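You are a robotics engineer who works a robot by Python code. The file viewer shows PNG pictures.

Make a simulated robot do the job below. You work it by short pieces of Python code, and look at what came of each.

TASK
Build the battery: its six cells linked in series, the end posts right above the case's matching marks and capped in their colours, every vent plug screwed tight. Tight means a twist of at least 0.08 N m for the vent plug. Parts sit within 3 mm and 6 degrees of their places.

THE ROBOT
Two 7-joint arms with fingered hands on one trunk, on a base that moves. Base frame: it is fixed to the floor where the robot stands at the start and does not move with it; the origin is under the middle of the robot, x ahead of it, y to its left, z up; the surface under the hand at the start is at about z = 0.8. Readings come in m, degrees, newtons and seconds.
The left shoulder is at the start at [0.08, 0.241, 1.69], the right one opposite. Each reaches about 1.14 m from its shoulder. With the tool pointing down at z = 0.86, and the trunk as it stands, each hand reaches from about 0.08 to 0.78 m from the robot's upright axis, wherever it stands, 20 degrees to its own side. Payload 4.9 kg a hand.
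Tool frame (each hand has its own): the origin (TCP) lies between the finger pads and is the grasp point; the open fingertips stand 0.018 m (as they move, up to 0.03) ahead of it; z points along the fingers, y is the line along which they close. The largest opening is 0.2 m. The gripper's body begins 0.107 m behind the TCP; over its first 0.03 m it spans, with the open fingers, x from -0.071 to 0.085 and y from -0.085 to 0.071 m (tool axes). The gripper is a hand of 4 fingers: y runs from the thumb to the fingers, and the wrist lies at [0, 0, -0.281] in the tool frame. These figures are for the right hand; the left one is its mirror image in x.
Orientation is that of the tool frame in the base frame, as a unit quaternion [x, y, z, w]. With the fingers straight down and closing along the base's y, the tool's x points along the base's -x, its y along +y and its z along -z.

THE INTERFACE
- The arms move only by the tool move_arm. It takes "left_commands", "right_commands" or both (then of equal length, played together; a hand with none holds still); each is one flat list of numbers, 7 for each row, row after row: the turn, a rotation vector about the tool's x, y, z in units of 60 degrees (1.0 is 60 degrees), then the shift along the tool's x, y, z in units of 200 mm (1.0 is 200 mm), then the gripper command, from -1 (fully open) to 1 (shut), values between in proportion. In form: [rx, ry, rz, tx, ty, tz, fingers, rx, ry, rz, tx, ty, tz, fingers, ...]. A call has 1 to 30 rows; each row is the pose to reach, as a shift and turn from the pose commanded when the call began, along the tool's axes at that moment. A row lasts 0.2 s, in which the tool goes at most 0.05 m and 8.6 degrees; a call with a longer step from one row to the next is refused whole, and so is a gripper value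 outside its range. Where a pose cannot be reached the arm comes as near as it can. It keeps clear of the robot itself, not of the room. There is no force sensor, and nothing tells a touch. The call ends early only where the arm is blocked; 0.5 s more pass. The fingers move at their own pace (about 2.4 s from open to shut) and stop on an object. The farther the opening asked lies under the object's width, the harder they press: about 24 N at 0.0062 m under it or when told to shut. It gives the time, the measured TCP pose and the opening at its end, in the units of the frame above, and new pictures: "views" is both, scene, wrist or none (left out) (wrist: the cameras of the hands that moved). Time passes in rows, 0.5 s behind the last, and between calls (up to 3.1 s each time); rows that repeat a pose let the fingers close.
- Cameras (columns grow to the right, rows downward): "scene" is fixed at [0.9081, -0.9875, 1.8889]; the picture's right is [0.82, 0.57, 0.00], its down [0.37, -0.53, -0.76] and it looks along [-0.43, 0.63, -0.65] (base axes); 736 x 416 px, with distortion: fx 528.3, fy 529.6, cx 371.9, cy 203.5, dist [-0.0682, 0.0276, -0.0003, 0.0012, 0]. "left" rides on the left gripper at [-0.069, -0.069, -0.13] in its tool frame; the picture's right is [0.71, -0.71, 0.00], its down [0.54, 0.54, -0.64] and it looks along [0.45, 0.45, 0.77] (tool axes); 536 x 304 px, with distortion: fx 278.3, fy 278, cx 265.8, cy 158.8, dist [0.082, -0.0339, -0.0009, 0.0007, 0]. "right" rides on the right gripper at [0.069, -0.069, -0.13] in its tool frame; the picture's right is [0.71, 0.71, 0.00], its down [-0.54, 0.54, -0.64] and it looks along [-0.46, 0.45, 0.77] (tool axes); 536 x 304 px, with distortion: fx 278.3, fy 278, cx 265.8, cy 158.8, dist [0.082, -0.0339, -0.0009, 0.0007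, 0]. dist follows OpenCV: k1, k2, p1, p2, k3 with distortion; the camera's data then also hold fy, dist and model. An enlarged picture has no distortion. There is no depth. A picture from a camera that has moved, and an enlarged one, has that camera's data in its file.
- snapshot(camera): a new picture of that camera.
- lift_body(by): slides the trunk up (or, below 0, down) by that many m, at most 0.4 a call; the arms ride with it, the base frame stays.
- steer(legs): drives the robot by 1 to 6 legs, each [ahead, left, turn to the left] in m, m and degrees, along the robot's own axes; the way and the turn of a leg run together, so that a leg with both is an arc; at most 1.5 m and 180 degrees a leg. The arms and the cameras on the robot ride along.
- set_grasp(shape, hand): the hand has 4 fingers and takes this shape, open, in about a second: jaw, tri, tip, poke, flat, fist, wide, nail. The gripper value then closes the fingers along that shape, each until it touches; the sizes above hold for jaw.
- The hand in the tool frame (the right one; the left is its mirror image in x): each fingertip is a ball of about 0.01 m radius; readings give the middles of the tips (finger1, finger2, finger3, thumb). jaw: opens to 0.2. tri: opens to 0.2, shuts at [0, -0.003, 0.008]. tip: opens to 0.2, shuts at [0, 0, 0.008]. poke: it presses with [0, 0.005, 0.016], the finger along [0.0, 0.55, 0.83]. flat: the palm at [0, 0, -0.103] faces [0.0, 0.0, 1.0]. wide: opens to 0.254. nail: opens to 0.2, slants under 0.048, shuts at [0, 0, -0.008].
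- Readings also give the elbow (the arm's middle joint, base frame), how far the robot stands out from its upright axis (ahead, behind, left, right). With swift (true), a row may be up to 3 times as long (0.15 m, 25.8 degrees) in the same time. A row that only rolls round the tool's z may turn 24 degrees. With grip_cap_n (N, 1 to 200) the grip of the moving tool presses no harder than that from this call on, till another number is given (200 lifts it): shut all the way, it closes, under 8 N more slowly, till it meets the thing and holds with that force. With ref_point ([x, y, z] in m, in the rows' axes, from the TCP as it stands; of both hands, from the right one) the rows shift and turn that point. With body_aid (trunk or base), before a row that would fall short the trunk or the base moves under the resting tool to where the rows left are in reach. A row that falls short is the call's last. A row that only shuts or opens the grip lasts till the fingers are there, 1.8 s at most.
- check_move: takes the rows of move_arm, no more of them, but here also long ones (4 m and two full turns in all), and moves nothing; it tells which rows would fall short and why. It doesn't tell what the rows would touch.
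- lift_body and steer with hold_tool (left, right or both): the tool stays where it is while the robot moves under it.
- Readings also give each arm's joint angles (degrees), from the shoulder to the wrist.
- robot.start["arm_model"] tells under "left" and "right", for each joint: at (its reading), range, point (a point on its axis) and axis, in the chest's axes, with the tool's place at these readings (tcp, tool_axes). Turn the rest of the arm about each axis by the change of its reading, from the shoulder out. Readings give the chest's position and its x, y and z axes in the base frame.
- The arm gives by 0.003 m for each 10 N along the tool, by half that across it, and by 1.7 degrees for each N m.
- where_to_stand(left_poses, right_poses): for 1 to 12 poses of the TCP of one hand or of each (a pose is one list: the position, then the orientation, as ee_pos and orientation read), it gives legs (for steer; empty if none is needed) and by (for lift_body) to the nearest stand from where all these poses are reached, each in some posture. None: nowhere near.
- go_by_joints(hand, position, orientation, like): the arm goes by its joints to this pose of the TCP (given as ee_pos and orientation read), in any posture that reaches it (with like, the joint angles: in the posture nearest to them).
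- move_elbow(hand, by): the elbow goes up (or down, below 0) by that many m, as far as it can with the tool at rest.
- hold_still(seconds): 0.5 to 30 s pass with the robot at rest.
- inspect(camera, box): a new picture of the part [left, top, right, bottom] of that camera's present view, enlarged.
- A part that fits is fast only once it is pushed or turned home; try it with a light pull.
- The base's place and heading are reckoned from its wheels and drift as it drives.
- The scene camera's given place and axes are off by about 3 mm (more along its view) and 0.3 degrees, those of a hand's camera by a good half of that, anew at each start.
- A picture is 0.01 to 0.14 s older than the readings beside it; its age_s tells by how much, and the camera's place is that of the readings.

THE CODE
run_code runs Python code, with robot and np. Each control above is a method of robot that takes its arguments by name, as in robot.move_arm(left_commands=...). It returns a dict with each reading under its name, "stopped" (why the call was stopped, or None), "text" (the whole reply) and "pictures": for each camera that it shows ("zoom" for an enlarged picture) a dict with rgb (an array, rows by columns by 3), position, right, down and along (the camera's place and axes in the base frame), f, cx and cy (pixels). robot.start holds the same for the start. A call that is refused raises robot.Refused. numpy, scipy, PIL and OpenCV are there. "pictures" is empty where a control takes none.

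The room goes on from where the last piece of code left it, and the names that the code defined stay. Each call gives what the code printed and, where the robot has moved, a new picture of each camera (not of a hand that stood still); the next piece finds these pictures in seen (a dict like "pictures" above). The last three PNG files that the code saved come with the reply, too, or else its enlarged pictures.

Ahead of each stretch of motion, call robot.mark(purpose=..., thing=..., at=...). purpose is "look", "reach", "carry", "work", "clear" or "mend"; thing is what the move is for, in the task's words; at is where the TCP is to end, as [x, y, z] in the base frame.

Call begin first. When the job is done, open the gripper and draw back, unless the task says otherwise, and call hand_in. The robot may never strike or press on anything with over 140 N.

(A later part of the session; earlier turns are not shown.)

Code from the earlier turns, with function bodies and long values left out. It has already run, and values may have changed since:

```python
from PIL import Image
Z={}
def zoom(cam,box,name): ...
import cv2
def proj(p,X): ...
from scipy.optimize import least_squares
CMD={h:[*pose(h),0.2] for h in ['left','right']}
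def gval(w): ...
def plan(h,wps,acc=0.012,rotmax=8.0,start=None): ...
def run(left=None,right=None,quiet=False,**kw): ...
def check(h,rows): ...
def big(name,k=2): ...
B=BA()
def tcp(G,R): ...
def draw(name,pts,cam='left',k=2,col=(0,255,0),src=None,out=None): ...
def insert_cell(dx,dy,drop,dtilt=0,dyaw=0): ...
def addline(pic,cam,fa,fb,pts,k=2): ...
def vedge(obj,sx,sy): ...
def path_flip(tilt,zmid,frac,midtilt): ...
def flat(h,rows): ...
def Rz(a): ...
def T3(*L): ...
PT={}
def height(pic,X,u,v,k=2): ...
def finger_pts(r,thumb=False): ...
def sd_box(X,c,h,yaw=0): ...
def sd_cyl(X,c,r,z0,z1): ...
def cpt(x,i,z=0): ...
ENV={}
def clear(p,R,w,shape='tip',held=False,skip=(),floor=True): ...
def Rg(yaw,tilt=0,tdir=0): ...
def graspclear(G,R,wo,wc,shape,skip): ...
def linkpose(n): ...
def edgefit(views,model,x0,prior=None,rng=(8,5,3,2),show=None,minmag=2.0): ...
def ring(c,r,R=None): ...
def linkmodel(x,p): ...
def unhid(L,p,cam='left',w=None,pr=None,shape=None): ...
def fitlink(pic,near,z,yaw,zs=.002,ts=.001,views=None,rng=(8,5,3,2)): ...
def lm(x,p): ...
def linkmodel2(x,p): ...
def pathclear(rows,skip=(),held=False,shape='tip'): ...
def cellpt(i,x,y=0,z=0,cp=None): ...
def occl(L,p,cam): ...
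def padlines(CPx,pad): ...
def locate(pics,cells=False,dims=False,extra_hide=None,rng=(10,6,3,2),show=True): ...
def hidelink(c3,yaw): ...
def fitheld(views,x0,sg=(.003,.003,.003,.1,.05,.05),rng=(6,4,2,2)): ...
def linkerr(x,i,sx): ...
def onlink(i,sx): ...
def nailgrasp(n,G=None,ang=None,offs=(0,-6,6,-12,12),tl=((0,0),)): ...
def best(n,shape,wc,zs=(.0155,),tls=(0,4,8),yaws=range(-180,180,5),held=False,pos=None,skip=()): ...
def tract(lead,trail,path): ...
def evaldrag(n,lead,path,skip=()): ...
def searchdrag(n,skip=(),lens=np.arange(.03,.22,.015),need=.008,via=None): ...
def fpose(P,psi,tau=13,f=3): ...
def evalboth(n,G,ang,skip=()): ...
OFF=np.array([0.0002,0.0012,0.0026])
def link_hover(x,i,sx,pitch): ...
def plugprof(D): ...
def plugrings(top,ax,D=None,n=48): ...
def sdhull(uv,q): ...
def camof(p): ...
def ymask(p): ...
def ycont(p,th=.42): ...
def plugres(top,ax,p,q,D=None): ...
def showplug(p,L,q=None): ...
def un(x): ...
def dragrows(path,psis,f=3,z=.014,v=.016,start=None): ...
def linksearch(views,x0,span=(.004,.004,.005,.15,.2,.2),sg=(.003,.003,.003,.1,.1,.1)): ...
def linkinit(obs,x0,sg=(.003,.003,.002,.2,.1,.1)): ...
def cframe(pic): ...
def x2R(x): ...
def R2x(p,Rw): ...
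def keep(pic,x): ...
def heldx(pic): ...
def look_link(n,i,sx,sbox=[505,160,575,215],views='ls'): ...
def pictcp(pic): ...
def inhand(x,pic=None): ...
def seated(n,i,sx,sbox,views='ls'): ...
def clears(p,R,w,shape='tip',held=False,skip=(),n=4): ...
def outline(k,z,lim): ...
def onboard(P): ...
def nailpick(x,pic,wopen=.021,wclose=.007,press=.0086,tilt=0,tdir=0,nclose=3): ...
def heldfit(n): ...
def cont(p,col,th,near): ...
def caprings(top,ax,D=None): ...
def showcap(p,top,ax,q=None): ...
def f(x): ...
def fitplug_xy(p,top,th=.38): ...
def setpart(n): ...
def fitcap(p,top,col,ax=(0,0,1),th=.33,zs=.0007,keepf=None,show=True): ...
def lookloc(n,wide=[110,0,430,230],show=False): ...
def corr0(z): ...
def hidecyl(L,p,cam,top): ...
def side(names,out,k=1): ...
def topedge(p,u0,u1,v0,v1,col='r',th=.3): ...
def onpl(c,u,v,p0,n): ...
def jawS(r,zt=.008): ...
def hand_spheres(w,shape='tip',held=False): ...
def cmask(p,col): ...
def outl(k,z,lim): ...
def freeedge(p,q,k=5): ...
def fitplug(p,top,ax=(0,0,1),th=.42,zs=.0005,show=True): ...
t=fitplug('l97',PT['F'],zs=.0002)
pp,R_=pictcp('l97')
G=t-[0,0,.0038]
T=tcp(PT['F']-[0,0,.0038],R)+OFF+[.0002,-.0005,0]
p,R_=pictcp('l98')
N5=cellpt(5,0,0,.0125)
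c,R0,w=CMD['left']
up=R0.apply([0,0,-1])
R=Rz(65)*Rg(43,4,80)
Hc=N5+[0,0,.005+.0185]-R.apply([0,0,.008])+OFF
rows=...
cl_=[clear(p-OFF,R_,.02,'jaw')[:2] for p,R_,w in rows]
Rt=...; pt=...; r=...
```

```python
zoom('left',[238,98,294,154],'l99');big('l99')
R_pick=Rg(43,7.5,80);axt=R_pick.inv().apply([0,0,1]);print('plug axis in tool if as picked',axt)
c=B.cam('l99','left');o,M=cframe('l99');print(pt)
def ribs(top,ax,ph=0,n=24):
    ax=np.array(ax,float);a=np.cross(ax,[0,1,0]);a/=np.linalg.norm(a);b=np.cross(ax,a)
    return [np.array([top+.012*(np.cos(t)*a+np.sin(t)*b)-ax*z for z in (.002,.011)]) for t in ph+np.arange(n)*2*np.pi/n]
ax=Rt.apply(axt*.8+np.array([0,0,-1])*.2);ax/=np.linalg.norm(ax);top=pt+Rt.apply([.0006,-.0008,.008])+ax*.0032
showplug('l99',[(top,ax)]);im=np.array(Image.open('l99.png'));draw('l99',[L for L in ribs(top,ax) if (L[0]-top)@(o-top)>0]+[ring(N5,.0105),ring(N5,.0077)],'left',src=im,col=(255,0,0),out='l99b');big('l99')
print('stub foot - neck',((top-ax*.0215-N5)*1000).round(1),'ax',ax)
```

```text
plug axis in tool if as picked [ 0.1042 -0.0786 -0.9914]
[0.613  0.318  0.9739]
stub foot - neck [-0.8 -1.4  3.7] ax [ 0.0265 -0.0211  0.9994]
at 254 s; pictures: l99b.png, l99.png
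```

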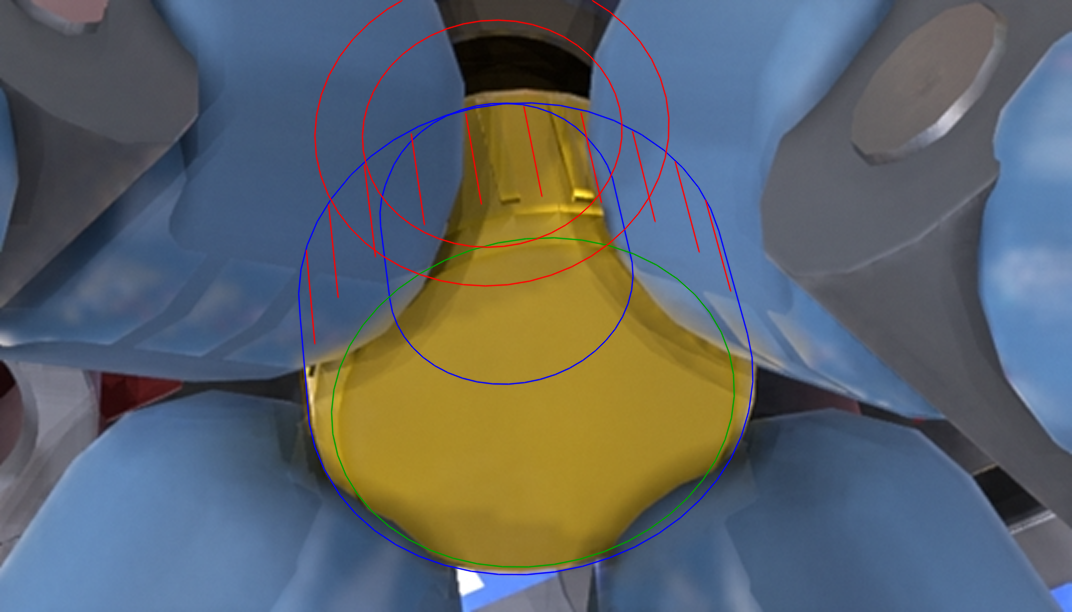

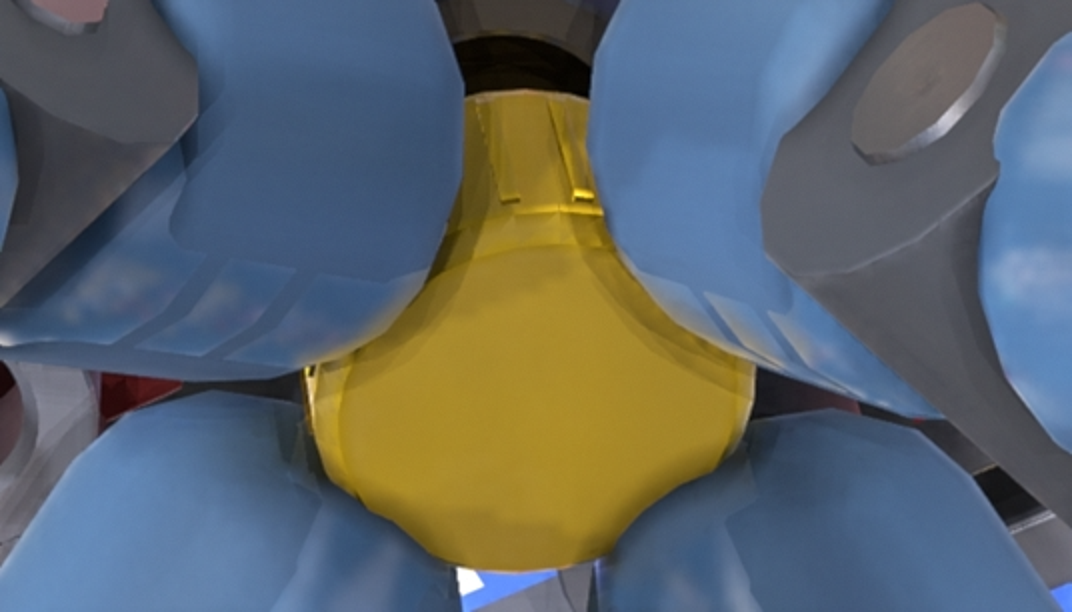

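```python
NV={'s79':[1,2,3],'s73':[1,2,3,4,5,6],'la73':[3,4],'la64':[5],'la79':[1,2]}
def neckmodel(x,p):
    out=[]
    for i in NV[p]:
        for r_ in x[:2]:
            L=ring(cellpt(i,0,0,0)+np.r_[x[1+2*i:3+2*i],x[2]],r_);out.append((L,np.ones(len(L),bool)))
    return out
x0=np.r_[.0107,.0077,.0125,np.zeros(12)]
xn=edgefit([(p,camof(p)) for p in NV],neckmodel,x0,(x0,np.r_[[.001]*3,[.001]*12]),rng=(5,3,2,2));print((xn*1000).round(2))
for p in ('s73','la73','la64'): Image.open(p+'.png').save(p+'.png')
```

```text
edgefit n 1310 med 0.45
[10.87  7.59 12.99  0.25  0.28  0.28  0.3   0.17  0.16  0.25  0.42 -0.08 -0.07  0.34  0.8 ]
at 254 s; pictures: s73.png, la73.png, la64.png
```

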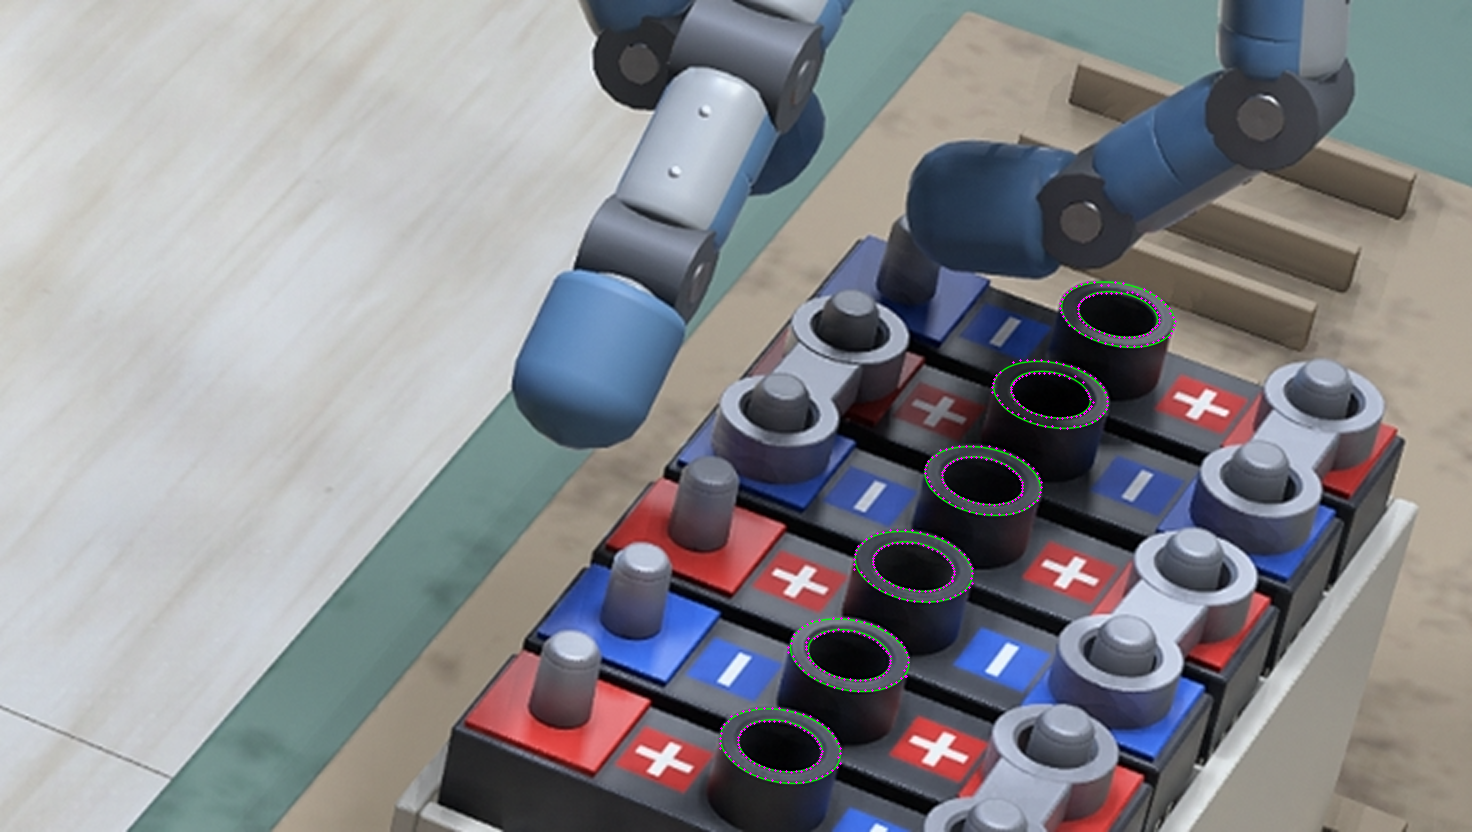

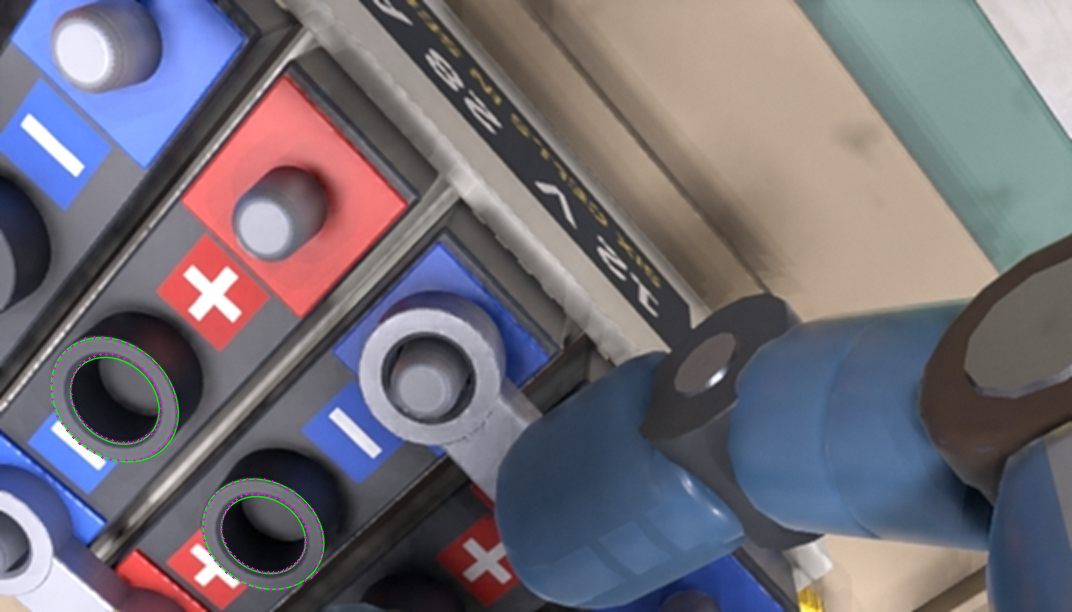

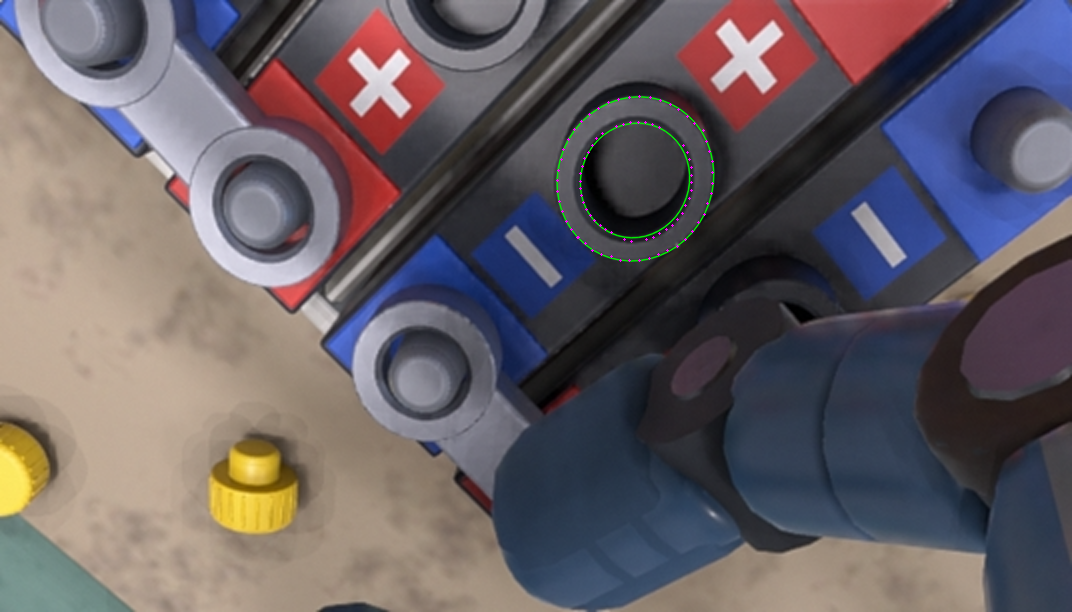

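```python
def neck(i): return cellpt(i,0,0,.013)+[.0002,.0002,0]
N5=neck(5);c,R0,w=CMD['left'];off=c-pt;print('off',off)
Rn=Rz(91)*R_pick;foot_t=np.array([.0006,-.0008,.008])-axt*.0183
def at(dz,Rn=Rn): return N5+[0,0,dz]-Rn.apply(foot_t)+off
rows=plan('left',[dict(p=at(.0025),R=Rn,v=.01)])+[(at(dz),Rn,w) for dz in (0,-.0025,-.0045,-.0062)]
print(len(rows),clears(rows[-1][0]-off,Rn,.018,'jaw',False,['neck5']))
r=run(left=rows);print(np.array(r['left_fingertips']))
pt,Rt=lookloc('100');print('tcp',pt,'expected',CMD['left'][0]-off,'foot',((pt+Rt.apply(foot_t)-N5)*1000).round(1))
zoom('left',[238,98,294,154],'l100');big('l100');zoom('scene',[522,160,552,188],'s100');showplug('s100',[(N5+[0,0,.0215-.0062],[0,0,1])])
```

```text
off [0.0015 0.0027 0.0042]
8 [(2.4, 'capB', 'f1s2'), (6.5, 'neck6', 'f1s2'), (7.3, 'neck4', 'f2s2'), (10.3, 'post6-1', 'f1s2')]
t 255.8 left [0.6145 0.3204 0.9688] yaw 134.10 err mm [ 0.1 -1.6  0.2] deg [ 0.   -0.07 -0.14] w 0.0213 q [-37.5, 78.9, 125.1, 102.7, -59.8, -59.0, 144.7] stopped None
[[-0.0174 -0.0008  0.0073]
 [ 0.0003  0.0189  0.0088]
 [ 0.0195  0.0006  0.0067]
 [ 0.     -0.0187  0.0072]]
locate n 285 med 0.26 cam [-0.1  0.6 -0.5] [-0.02  0.01 -0.05]
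tcp [0.6138 0.3194 0.9686] expected [0.6129 0.3193 0.9644] foot [ 0.9  0.1 -2.1]
at 256 s; pictures: scene, left, lb100.png, l100.png, s100.png
```

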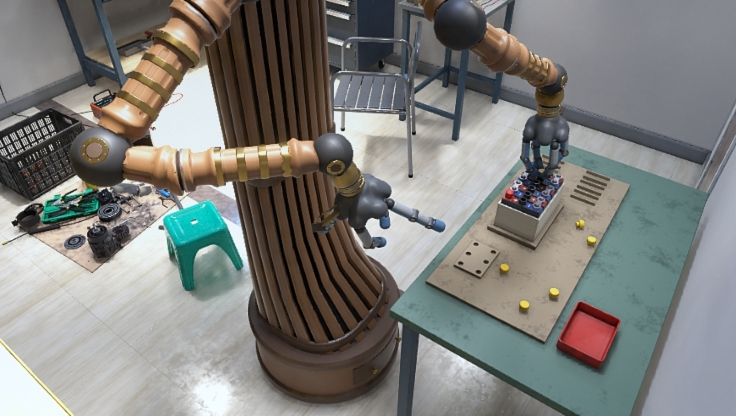

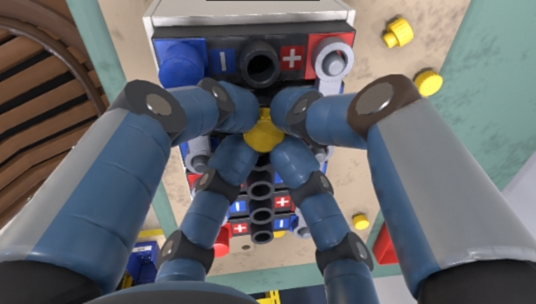

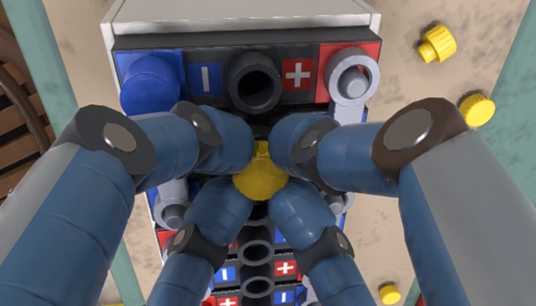

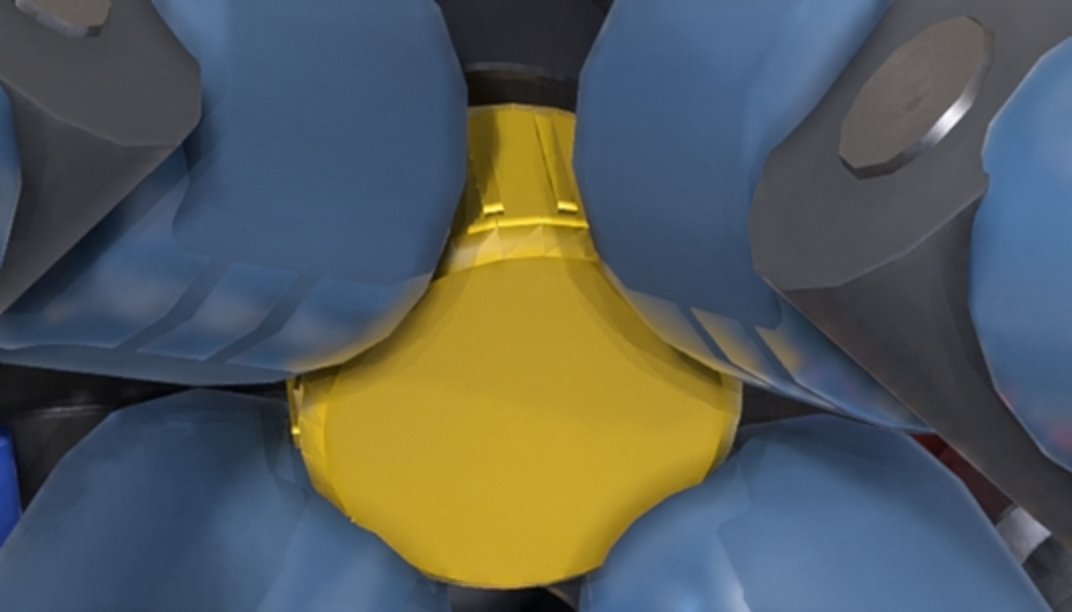

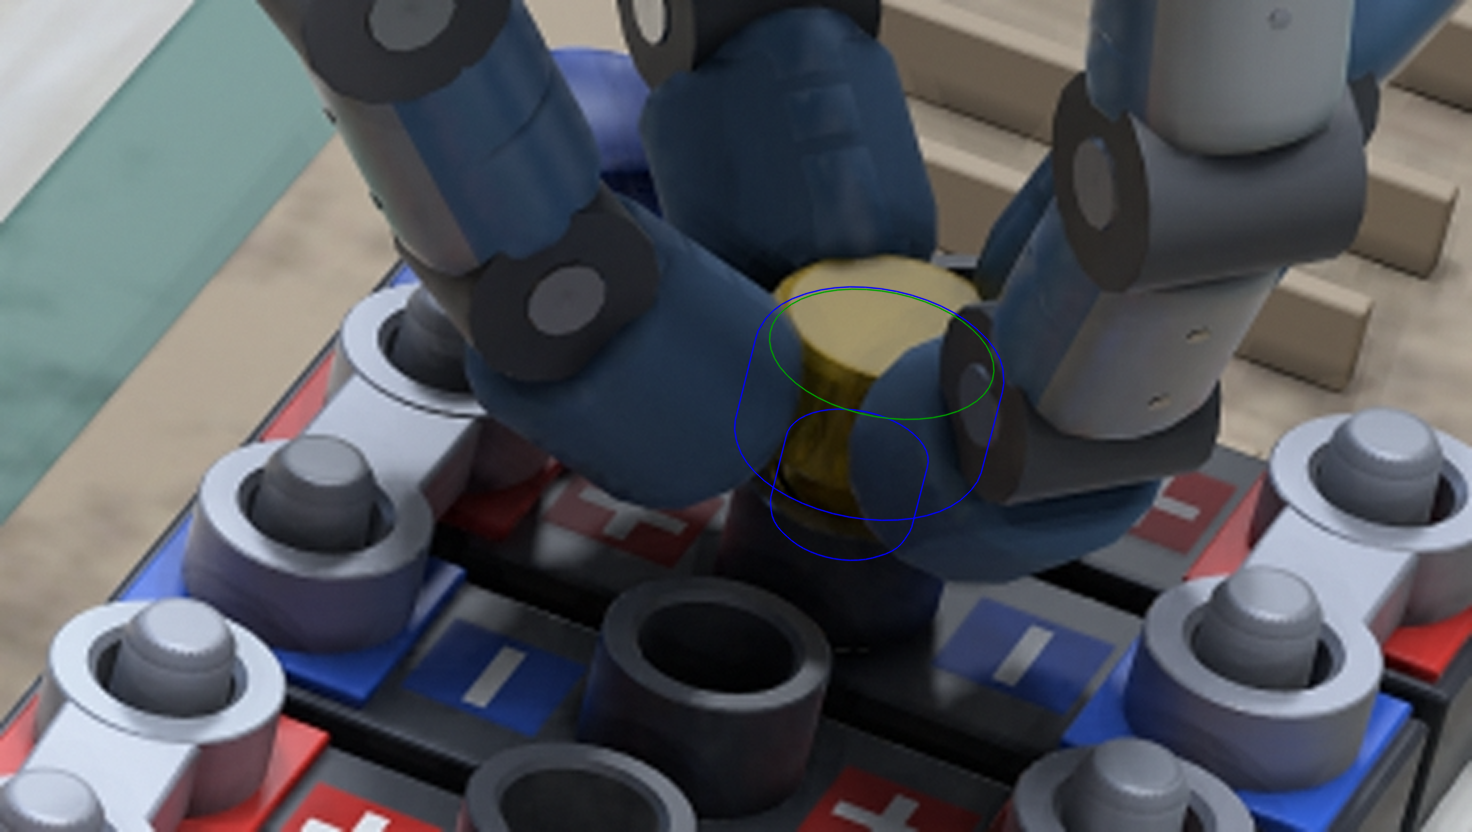

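```python
c,R0,w=CMD['left'];off=np.array([.0011,.0025,.0042]);C=np.r_[N5[:2],.9685-.0022]+off
robot.mark(purpose='work',thing='vent plug of cell 5 (screw it in)',at=[float(v) for v in C-[0,0,.006]])
print(C-c)
rows=[((c+C)/2,Rg(134,3.7,171),w),(C,Rg(134),w)]+[(C,Rg(134-a),w) for a in (12,34,56,76,90)]
r=run(left=rows);print(np.array(r['left_fingertips']))
def lookplug(n,i,sbox=None,show=True):
    pt,Rt=lookloc(n);N=neck(i);print('tcp',pt,'tcp-neck',((pt-N)*1000).round(1),'cmd-tcp',((CMD['left'][0]-pt)*1000).round(1),'yaw err',round(float(np.degrees((Rt*CMD['left'][1].inv()).as_rotvec()[2])),2))
    zoom('left',[238,98,294,154],'l'+n);big('l'+n);uv=proj(B.cam('s0full','scene'),np.array([N+[0,0,.012]]))[0] if 0 else None
    return pt,Rt
pt,Rt=lookplug('101',5);zoom('scene',[522,160,552,188],'s101');showplug('s101',[(N5+[0,0,.0215-.0021],[0,0,1])])
```

```text
[ 0.0016 -0.0002  0.0019]
t 257.6 left [0.6172 0.3195 0.9674] yaw 44.05 err mm [ 1.2 -2.3 -3.1] deg [ 0.15 -0.06  0.05] w 0.0225 q [-42.1, 69.0, 114.0, 97.1, -64.5, -70.4, 69.9] stopped None
[[-0.0174 -0.0002  0.0067]
 [ 0.0006  0.02    0.0073]
 [ 0.02   -0.0004  0.0069]
 [ 0.     -0.0187  0.0072]]
locate n 267 med 0.28 cam [-0.1  2.9  1.4] [ 0.57 -0.02 -0.2 ]
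tcp [0.6152 0.3196 0.9676] tcp-neck [ 0.3  0.3 23.1] cmd-tcp [0.8 2.2 2.9] yaw err 0.02
at 258 s; pictures: scene, left, lb101.png, l101.png, s101.png
```

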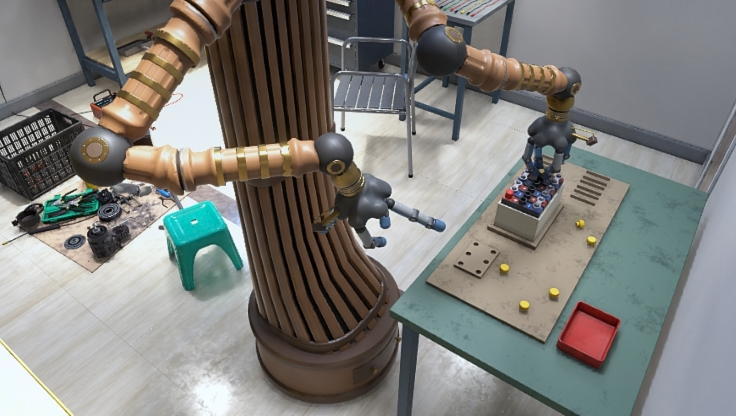

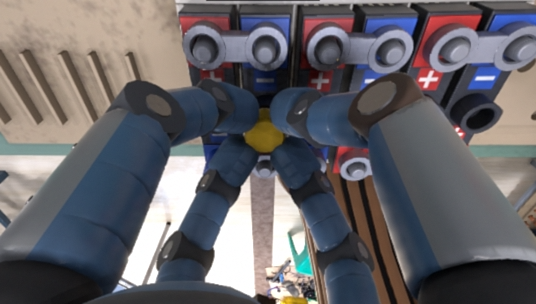

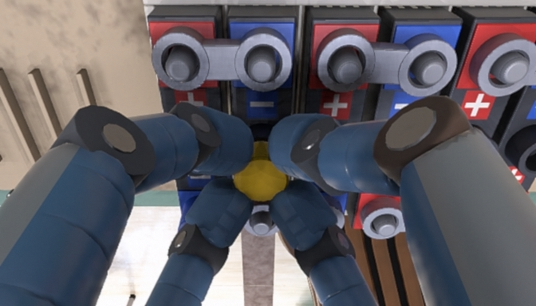

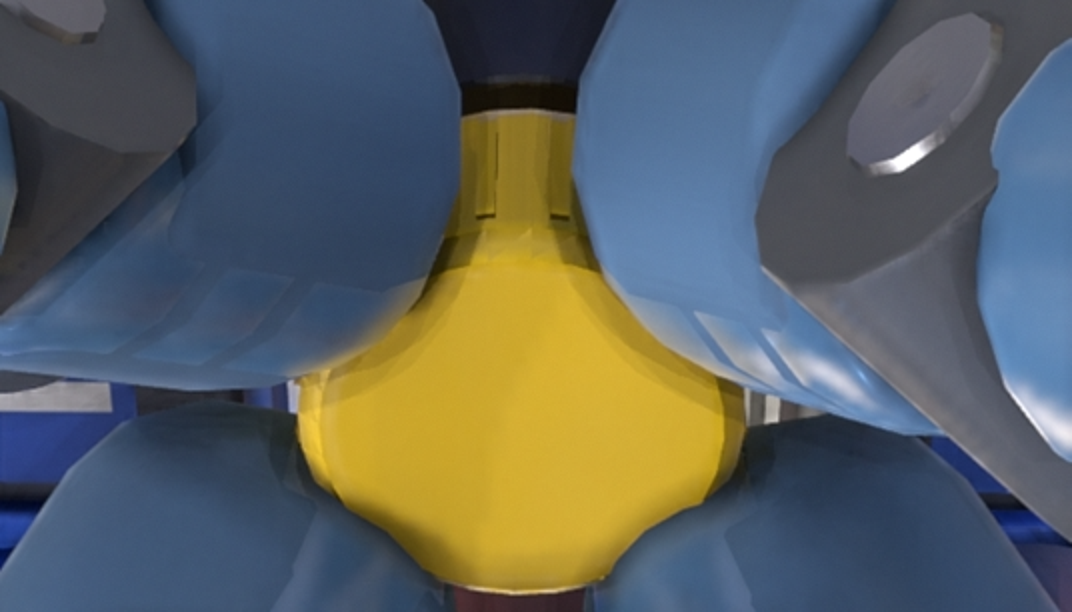

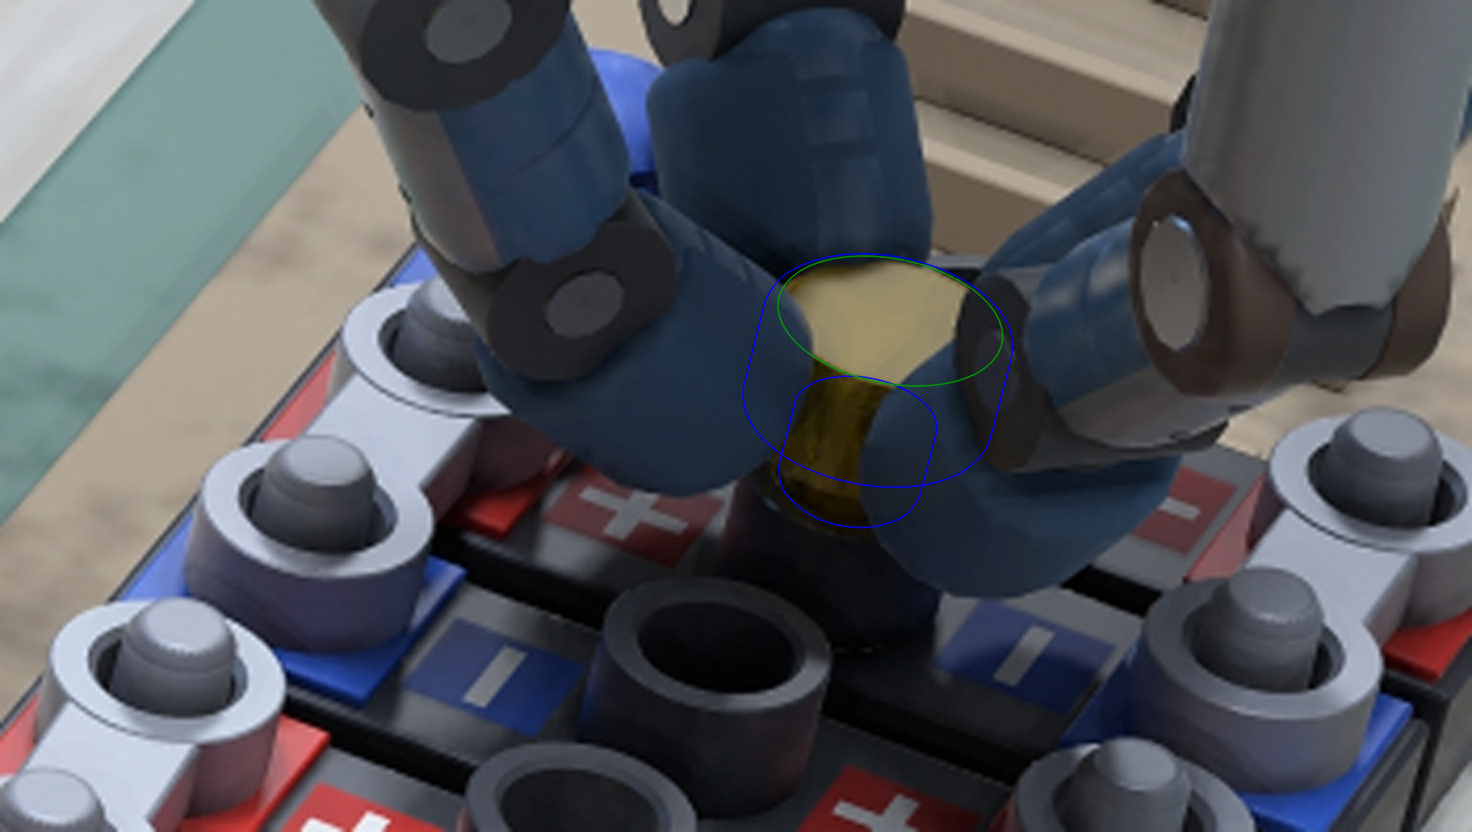

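```python
c,R0,w=CMD['left'];c=c.copy()
def rollrows(c,y0,ang,dz,w,step=22):
    n=int(np.ceil(abs(ang)/step))+1;u=np.r_[.5,np.ones(n-2),.5];u=np.cumsum(u)/u.sum()
    return [(c+np.array([0,0,dz*f]),Rg(y0+ang*f),w) for f in u]
rows=rollrows(c,44,-270,-.003,w);print(len(rows));check('left',rows)
print(min(clear(p-off+[0,0,.001],R_,.019,'jaw',False,['neck5']) for p,R_,w_ in rows))
try: r=run(left=rows)
except robot.Refused as e: print('refused',e);r=run(left=rows,swift=True)
print(np.array(r['left_fingertips']))
pt,Rt=lookplug('102',5);zoom('scene',[522,160,552,188],'s102');showplug('s102',[(N5+[0,0,.012+.0024],[0,0,1])])
```

```text
14
every row is in reach
left fingertips at the last pose, as now bent (base frame): [[0.604, 0.334, 0.957], [0.603, 0.307, 0.956], [0.631, 0.306, 0.957], [0.63, 0.334, 0.957]]
(0.0029, 'neck6', 'f4s2')
t 260.7 left [0.6176 0.3203 0.9652] yaw 133.95 err mm [ 1.6 -1.5 -2.3] deg [ 0.04  0.11 -0.05] w 0.0218 q [-41.3, 22.6, 65.0, 96.6, -21.3, -105.6, -163.8] stopped None
[[-0.0183  0.0011  0.0083]
 [ 0.0006  0.02    0.0073]
 [ 0.0198  0.0013  0.007 ]
 [ 0.     -0.0187  0.0072]]
locate n 263 med 0.26 cam [-1.2 -0.1  0.4] [-0.01  0.   -0.03]
tcp [0.615  0.3193 0.9651] tcp-neck [ 0.1 -0.  20.6] cmd-tcp [1.  2.5 2.4] yaw err -0.04
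at 261 s; pictures: scene, left, lb102.png, l102.png, s102.png
```

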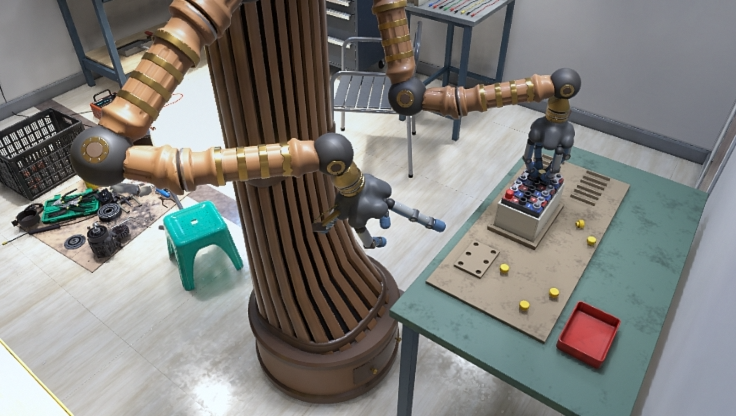

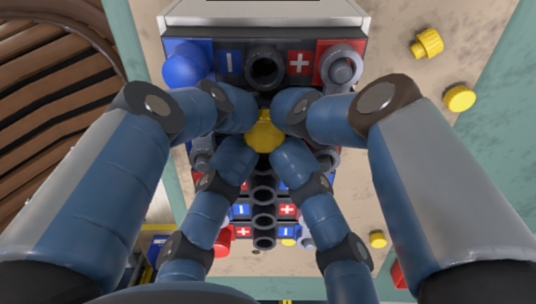

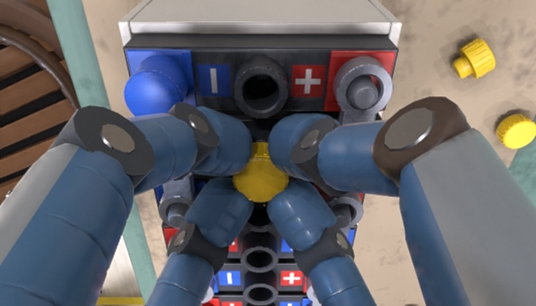

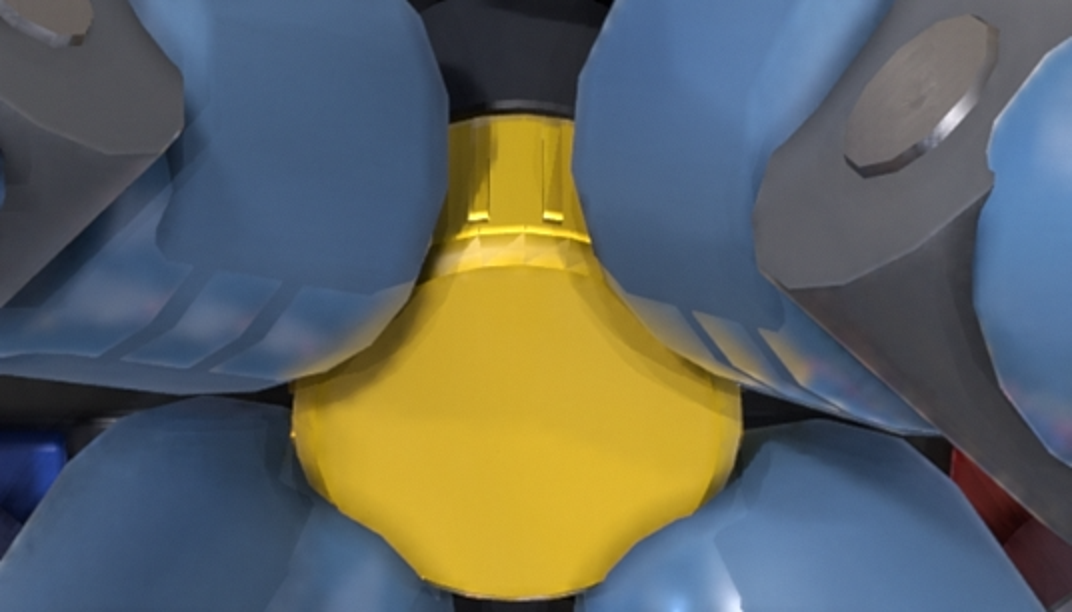

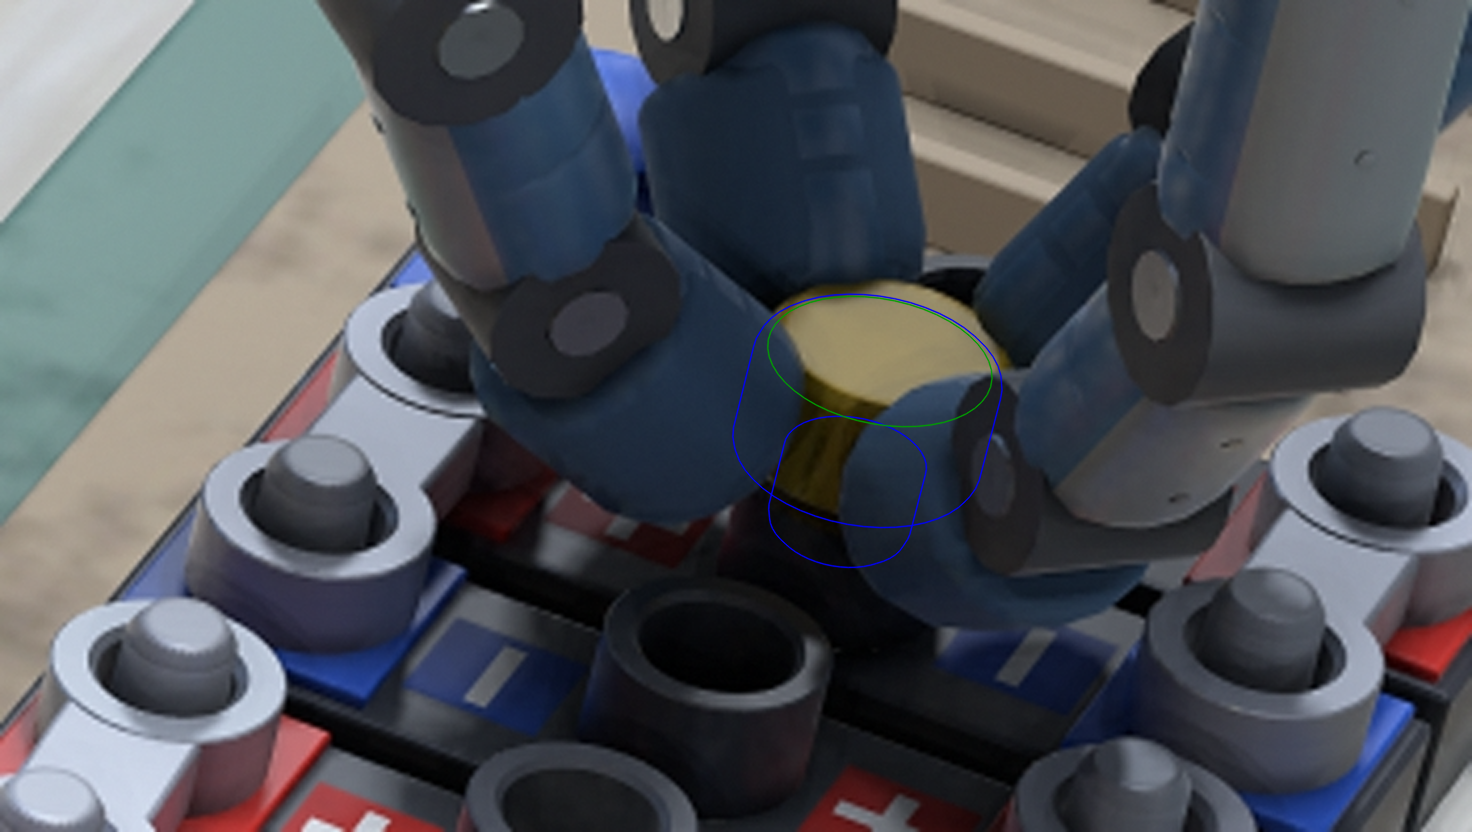

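```python
c,R0,w=CMD['left'];c=c.copy()
def chk(seq):
    t=robot.check_move(left_commands=flat('left',[(c+[0,0,.01],Rg(y),w) for y in seq]))['text'];print(t.split('left fingertips')[0])
chk(np.arange(-236,-330,-10))
chk(np.arange(-206,300,20))
```

```text
left hand would fall short: row 10 (row 10: joint 3, 7 at its end (1 is at the shoulder); short by 0.002 m and 5.0 degrees; another posture of the arm reaches the last pose; with body_aid the robot looks for a place from which the rows are in reach)

every row is in reach
at 261 s; pictures: scene
```

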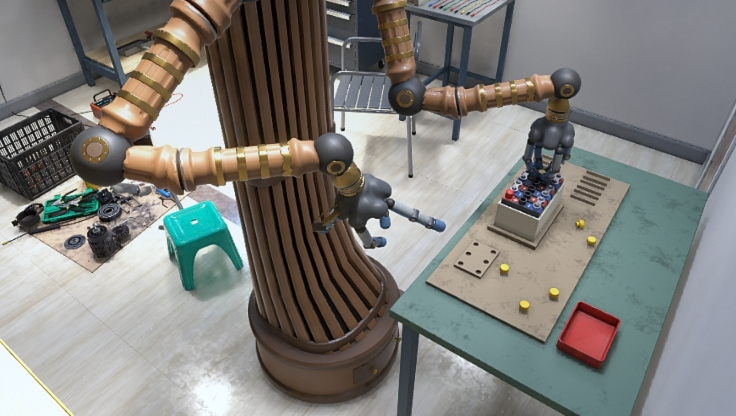

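```python
TOP=.9445+.012+.004;offz=.0035
def backroll(c,y0,y1,zup,wopen=.029,wend=.004,step=23):
    n=int(np.ceil(abs(y1-y0)/step))+1;u=np.r_[.5,np.ones(n-2),.5];u=np.cumsum(u)/u.sum();rows=[]
    for k,f in enumerate(u):
        z=c[2]+(zup-c[2])*min(1,(k+1)/4);w=wopen if k<4 else max(wend,wopen-.008*(k-3));rows.append((np.r_[c[:2],z],Rg(y0+(y1-y0)*f),w))
    return rows
rows=[(c,R0,.029)]+backroll(c,-226,164,TOP+.0175+.004+offz)
try: r=run(left=rows)
except robot.Refused as e: print('refused',e);r=run(left=rows,swift=True)
print(np.array(r['left_fingertips']),r['left_elbow'])
pt,Rt=lookplug('103',5);zoom('scene',[522,160,552,188],'s103');showplug('s103',[(np.r_[N5[:2],TOP],[0,0,1])])
```

```text
refused row 2 steps farther than a row can; nothing moved
t: 266.3
left_ee_pos: [0.6166, 0.3193, 0.9827]
left_orientation: [0.979, -0.204, 0.003, 0.0]
left_grip_width: 0.004
left_shape: jaw
left_fingertips: [[-0.0126, 0.0004, 0.0081], [0.0002, 0.0136, 0.0081], [0.013, 0.0001, 0.0099], [0.0003, -0.0129, 0.0083]]
left_joint angles: [-20.9, 97.8, 144.5, 99.4, -89.3, -35.1, 171.3]
left_elbow: [0.5069, 0.102, 1.6023]
left hand out of reach, approached as far as the arm can: row 19 (row 19: joint 7 at its end (1 is at the shoulder); short by 0.001 m and 8.0 degrees)
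right_ee_pos: [0.4207, -0.2414, 1.0516]
right_orientation: [-0.17, 0.963, 0.171, 0.12]
right_grip_width: 0.0214
right_shape: tip
right_fingertips: [[0.1463, -0.0007, -0.0129], [0.0, 0.0211, 0.0081], [-0.1433, -0.0002, -0.0105], [0.0002, -0.0208, 0.0079]]
right_joint angles: [96.4, 62.9, -124.6, 135.4, 54.4, -65.1, -63.5]
right_elbow: [0.0728, -0.6264, 1.3508]
left joints allow a turn about the tool's z of: [340.0, 0.0]
trunk travel left (down, up): [-0.598, 0.242]
robot x, y, heading: [0.0009, -0.0022, -0.1]
stands out: [0.687, 0.3, 0.439, 0.724]
chest position: [0.0053, -0.003, 1.5758]
chest axes: [[1.0, -0.0001, -0.0036], [0.0001, 1.0, 0.0017], [0.0036, -0.0017, 1.0]]
t 266.3 left [0.6166 0.3193 0.9827] yaw 156.46 err mm [ 0.6 -2.5 -2.8] deg [-0.05 -0.34 -7.54] w 0.004 q [-20.9, 97.8, 144.5, 99.4, -89.3, -35.1, 171.3] stopped None
[[-0.0126  0.0004  0.0081]
 [ 0.0002  0.0136  0.0081]
 [ 0.013   0.0001  0.0099]
 [ 0.0003 -0.0129  0.0083]] [0.5069, 0.102, 1.6023]
locate n 413 med 0.32 cam [-1.3  0.6 -0.8] [-0.02  0.04  0.02]
tcp [0.6152 0.3192 0.9824] tcp-neck [ 0.3 -0.1 37.9] cmd-tcp [0.8 2.6 3.1] yaw err -7.48
at 266 s; pictures: scene, left, lb103.png, l103.png, s103.png
```

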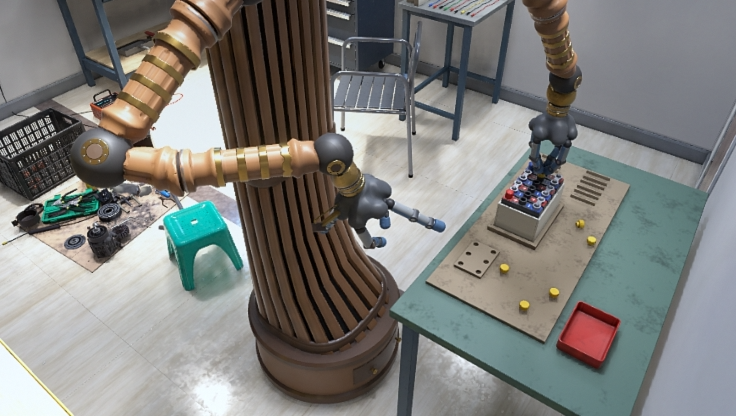

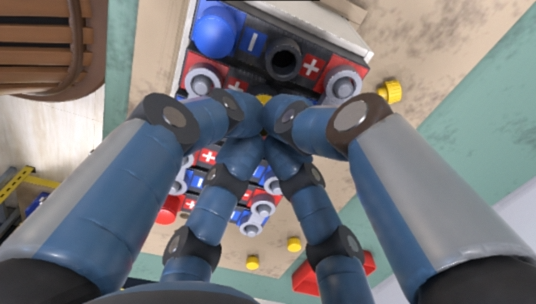

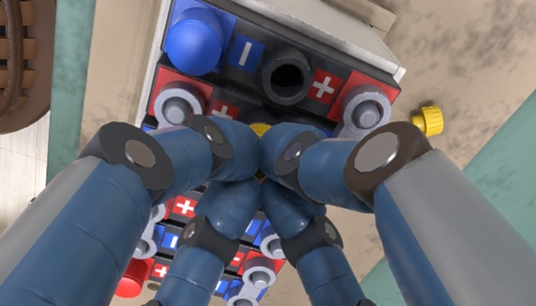

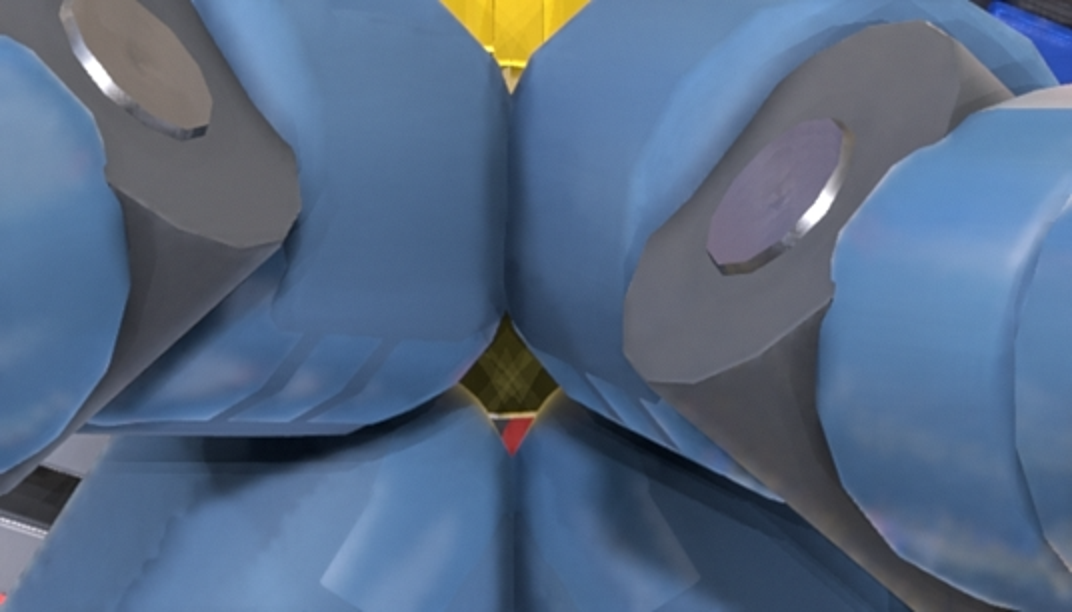

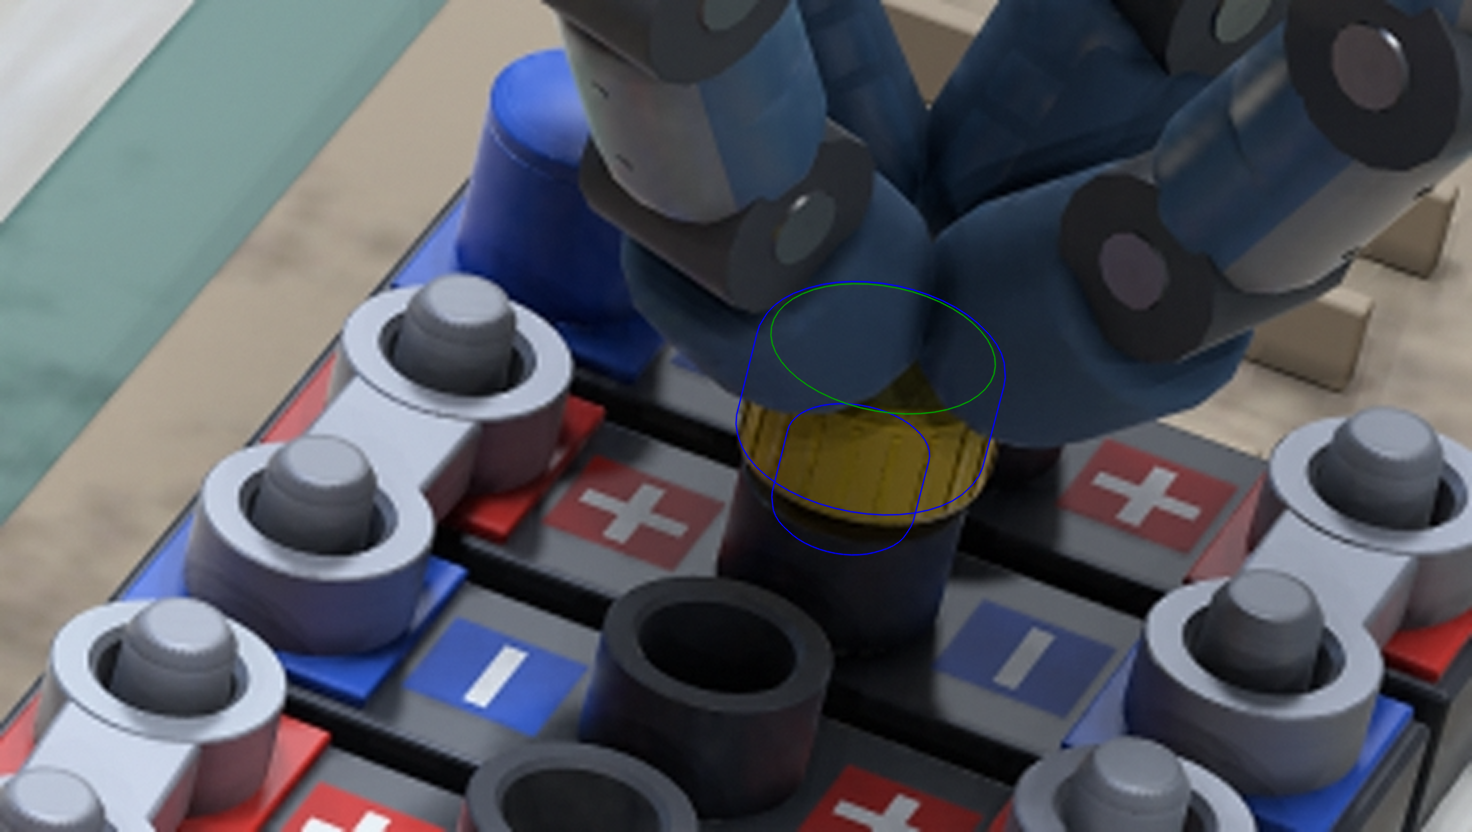

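```python
import re,json
def cmdpose():
    out=[]
    for sh in ([0,0,0],[.5,0,0],[0,.5,0]):
        t=robot.check_move(left_commands=[0,0,0]+sh+[gval(CMD['left'][2])])['text'];out.append(np.array(json.loads(t.split('(base frame): ')[1].split('\n')[0])).mean(0))
    return out
o=cmdpose();print(o,np.degrees(np.arctan2(*(o[2]-o[0])[1::-1]))-90,np.degrees(np.arctan2(*(o[1]-o[0])[1::-1]))-180,CMD['left'][0]-[0,0,.0086])
```

```text
[array([0.6162, 0.3208, 0.9745]), array([0.708 , 0.2807, 0.9745]), array([0.576 , 0.229 , 0.9745])] -203.68668167734396 -203.55562748311291 [0.616  0.3218 0.9769]
at 266 s; pictures: scene
```

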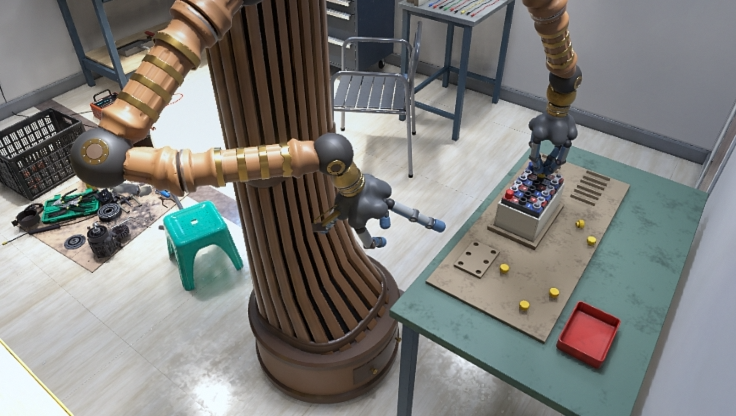

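```python
CMD['left'][1]=Rg(156.4);c,R0,w=CMD['left'];c=c.copy();c2=c-[0,0,.0084]
rows=[(c-[0,0,.005],R0,w),(c2,R0,w)]+rollrows(c2,156.4,-292.4,-.0024,w)
r=run(left=rows);print(np.array(r['left_fingertips']),r['left_elbow'])
pt,Rt=lookplug('104',5);zoom('scene',[522,160,552,188],'s104');showplug('s104',[(np.r_[N5[:2],.9565+.0007],[0,0,1])])
```

```text
t 270.1 left [0.616  0.3201 0.9762] yaw -136.06 err mm [-0.  -1.7  1.5] deg [-0.06 -0.15 -0.06] w 0.0035 q [-47.1, 55.7, 101.5, 98.4, -53.9, -85.5, -102.5] stopped None
[[-0.0137  0.0013  0.0095]
 [-0.0007  0.0118  0.0085]
 [ 0.013   0.0001  0.0099]
 [ 0.0003 -0.0129  0.0083]] [0.3587, 0.0006, 1.3167]
locate n 297 med 0.27 cam [ 0.   0.4 -0.5] [-0.02 -0.09 -0.05]
tcp [0.6153 0.3197 0.9771] tcp-neck [ 0.4  0.4 32.6] cmd-tcp [ 0.7  2.1 -2.4] yaw err -0.18
at 270 s; pictures: scene, left, lb104.png, l104.png, s104.png
```

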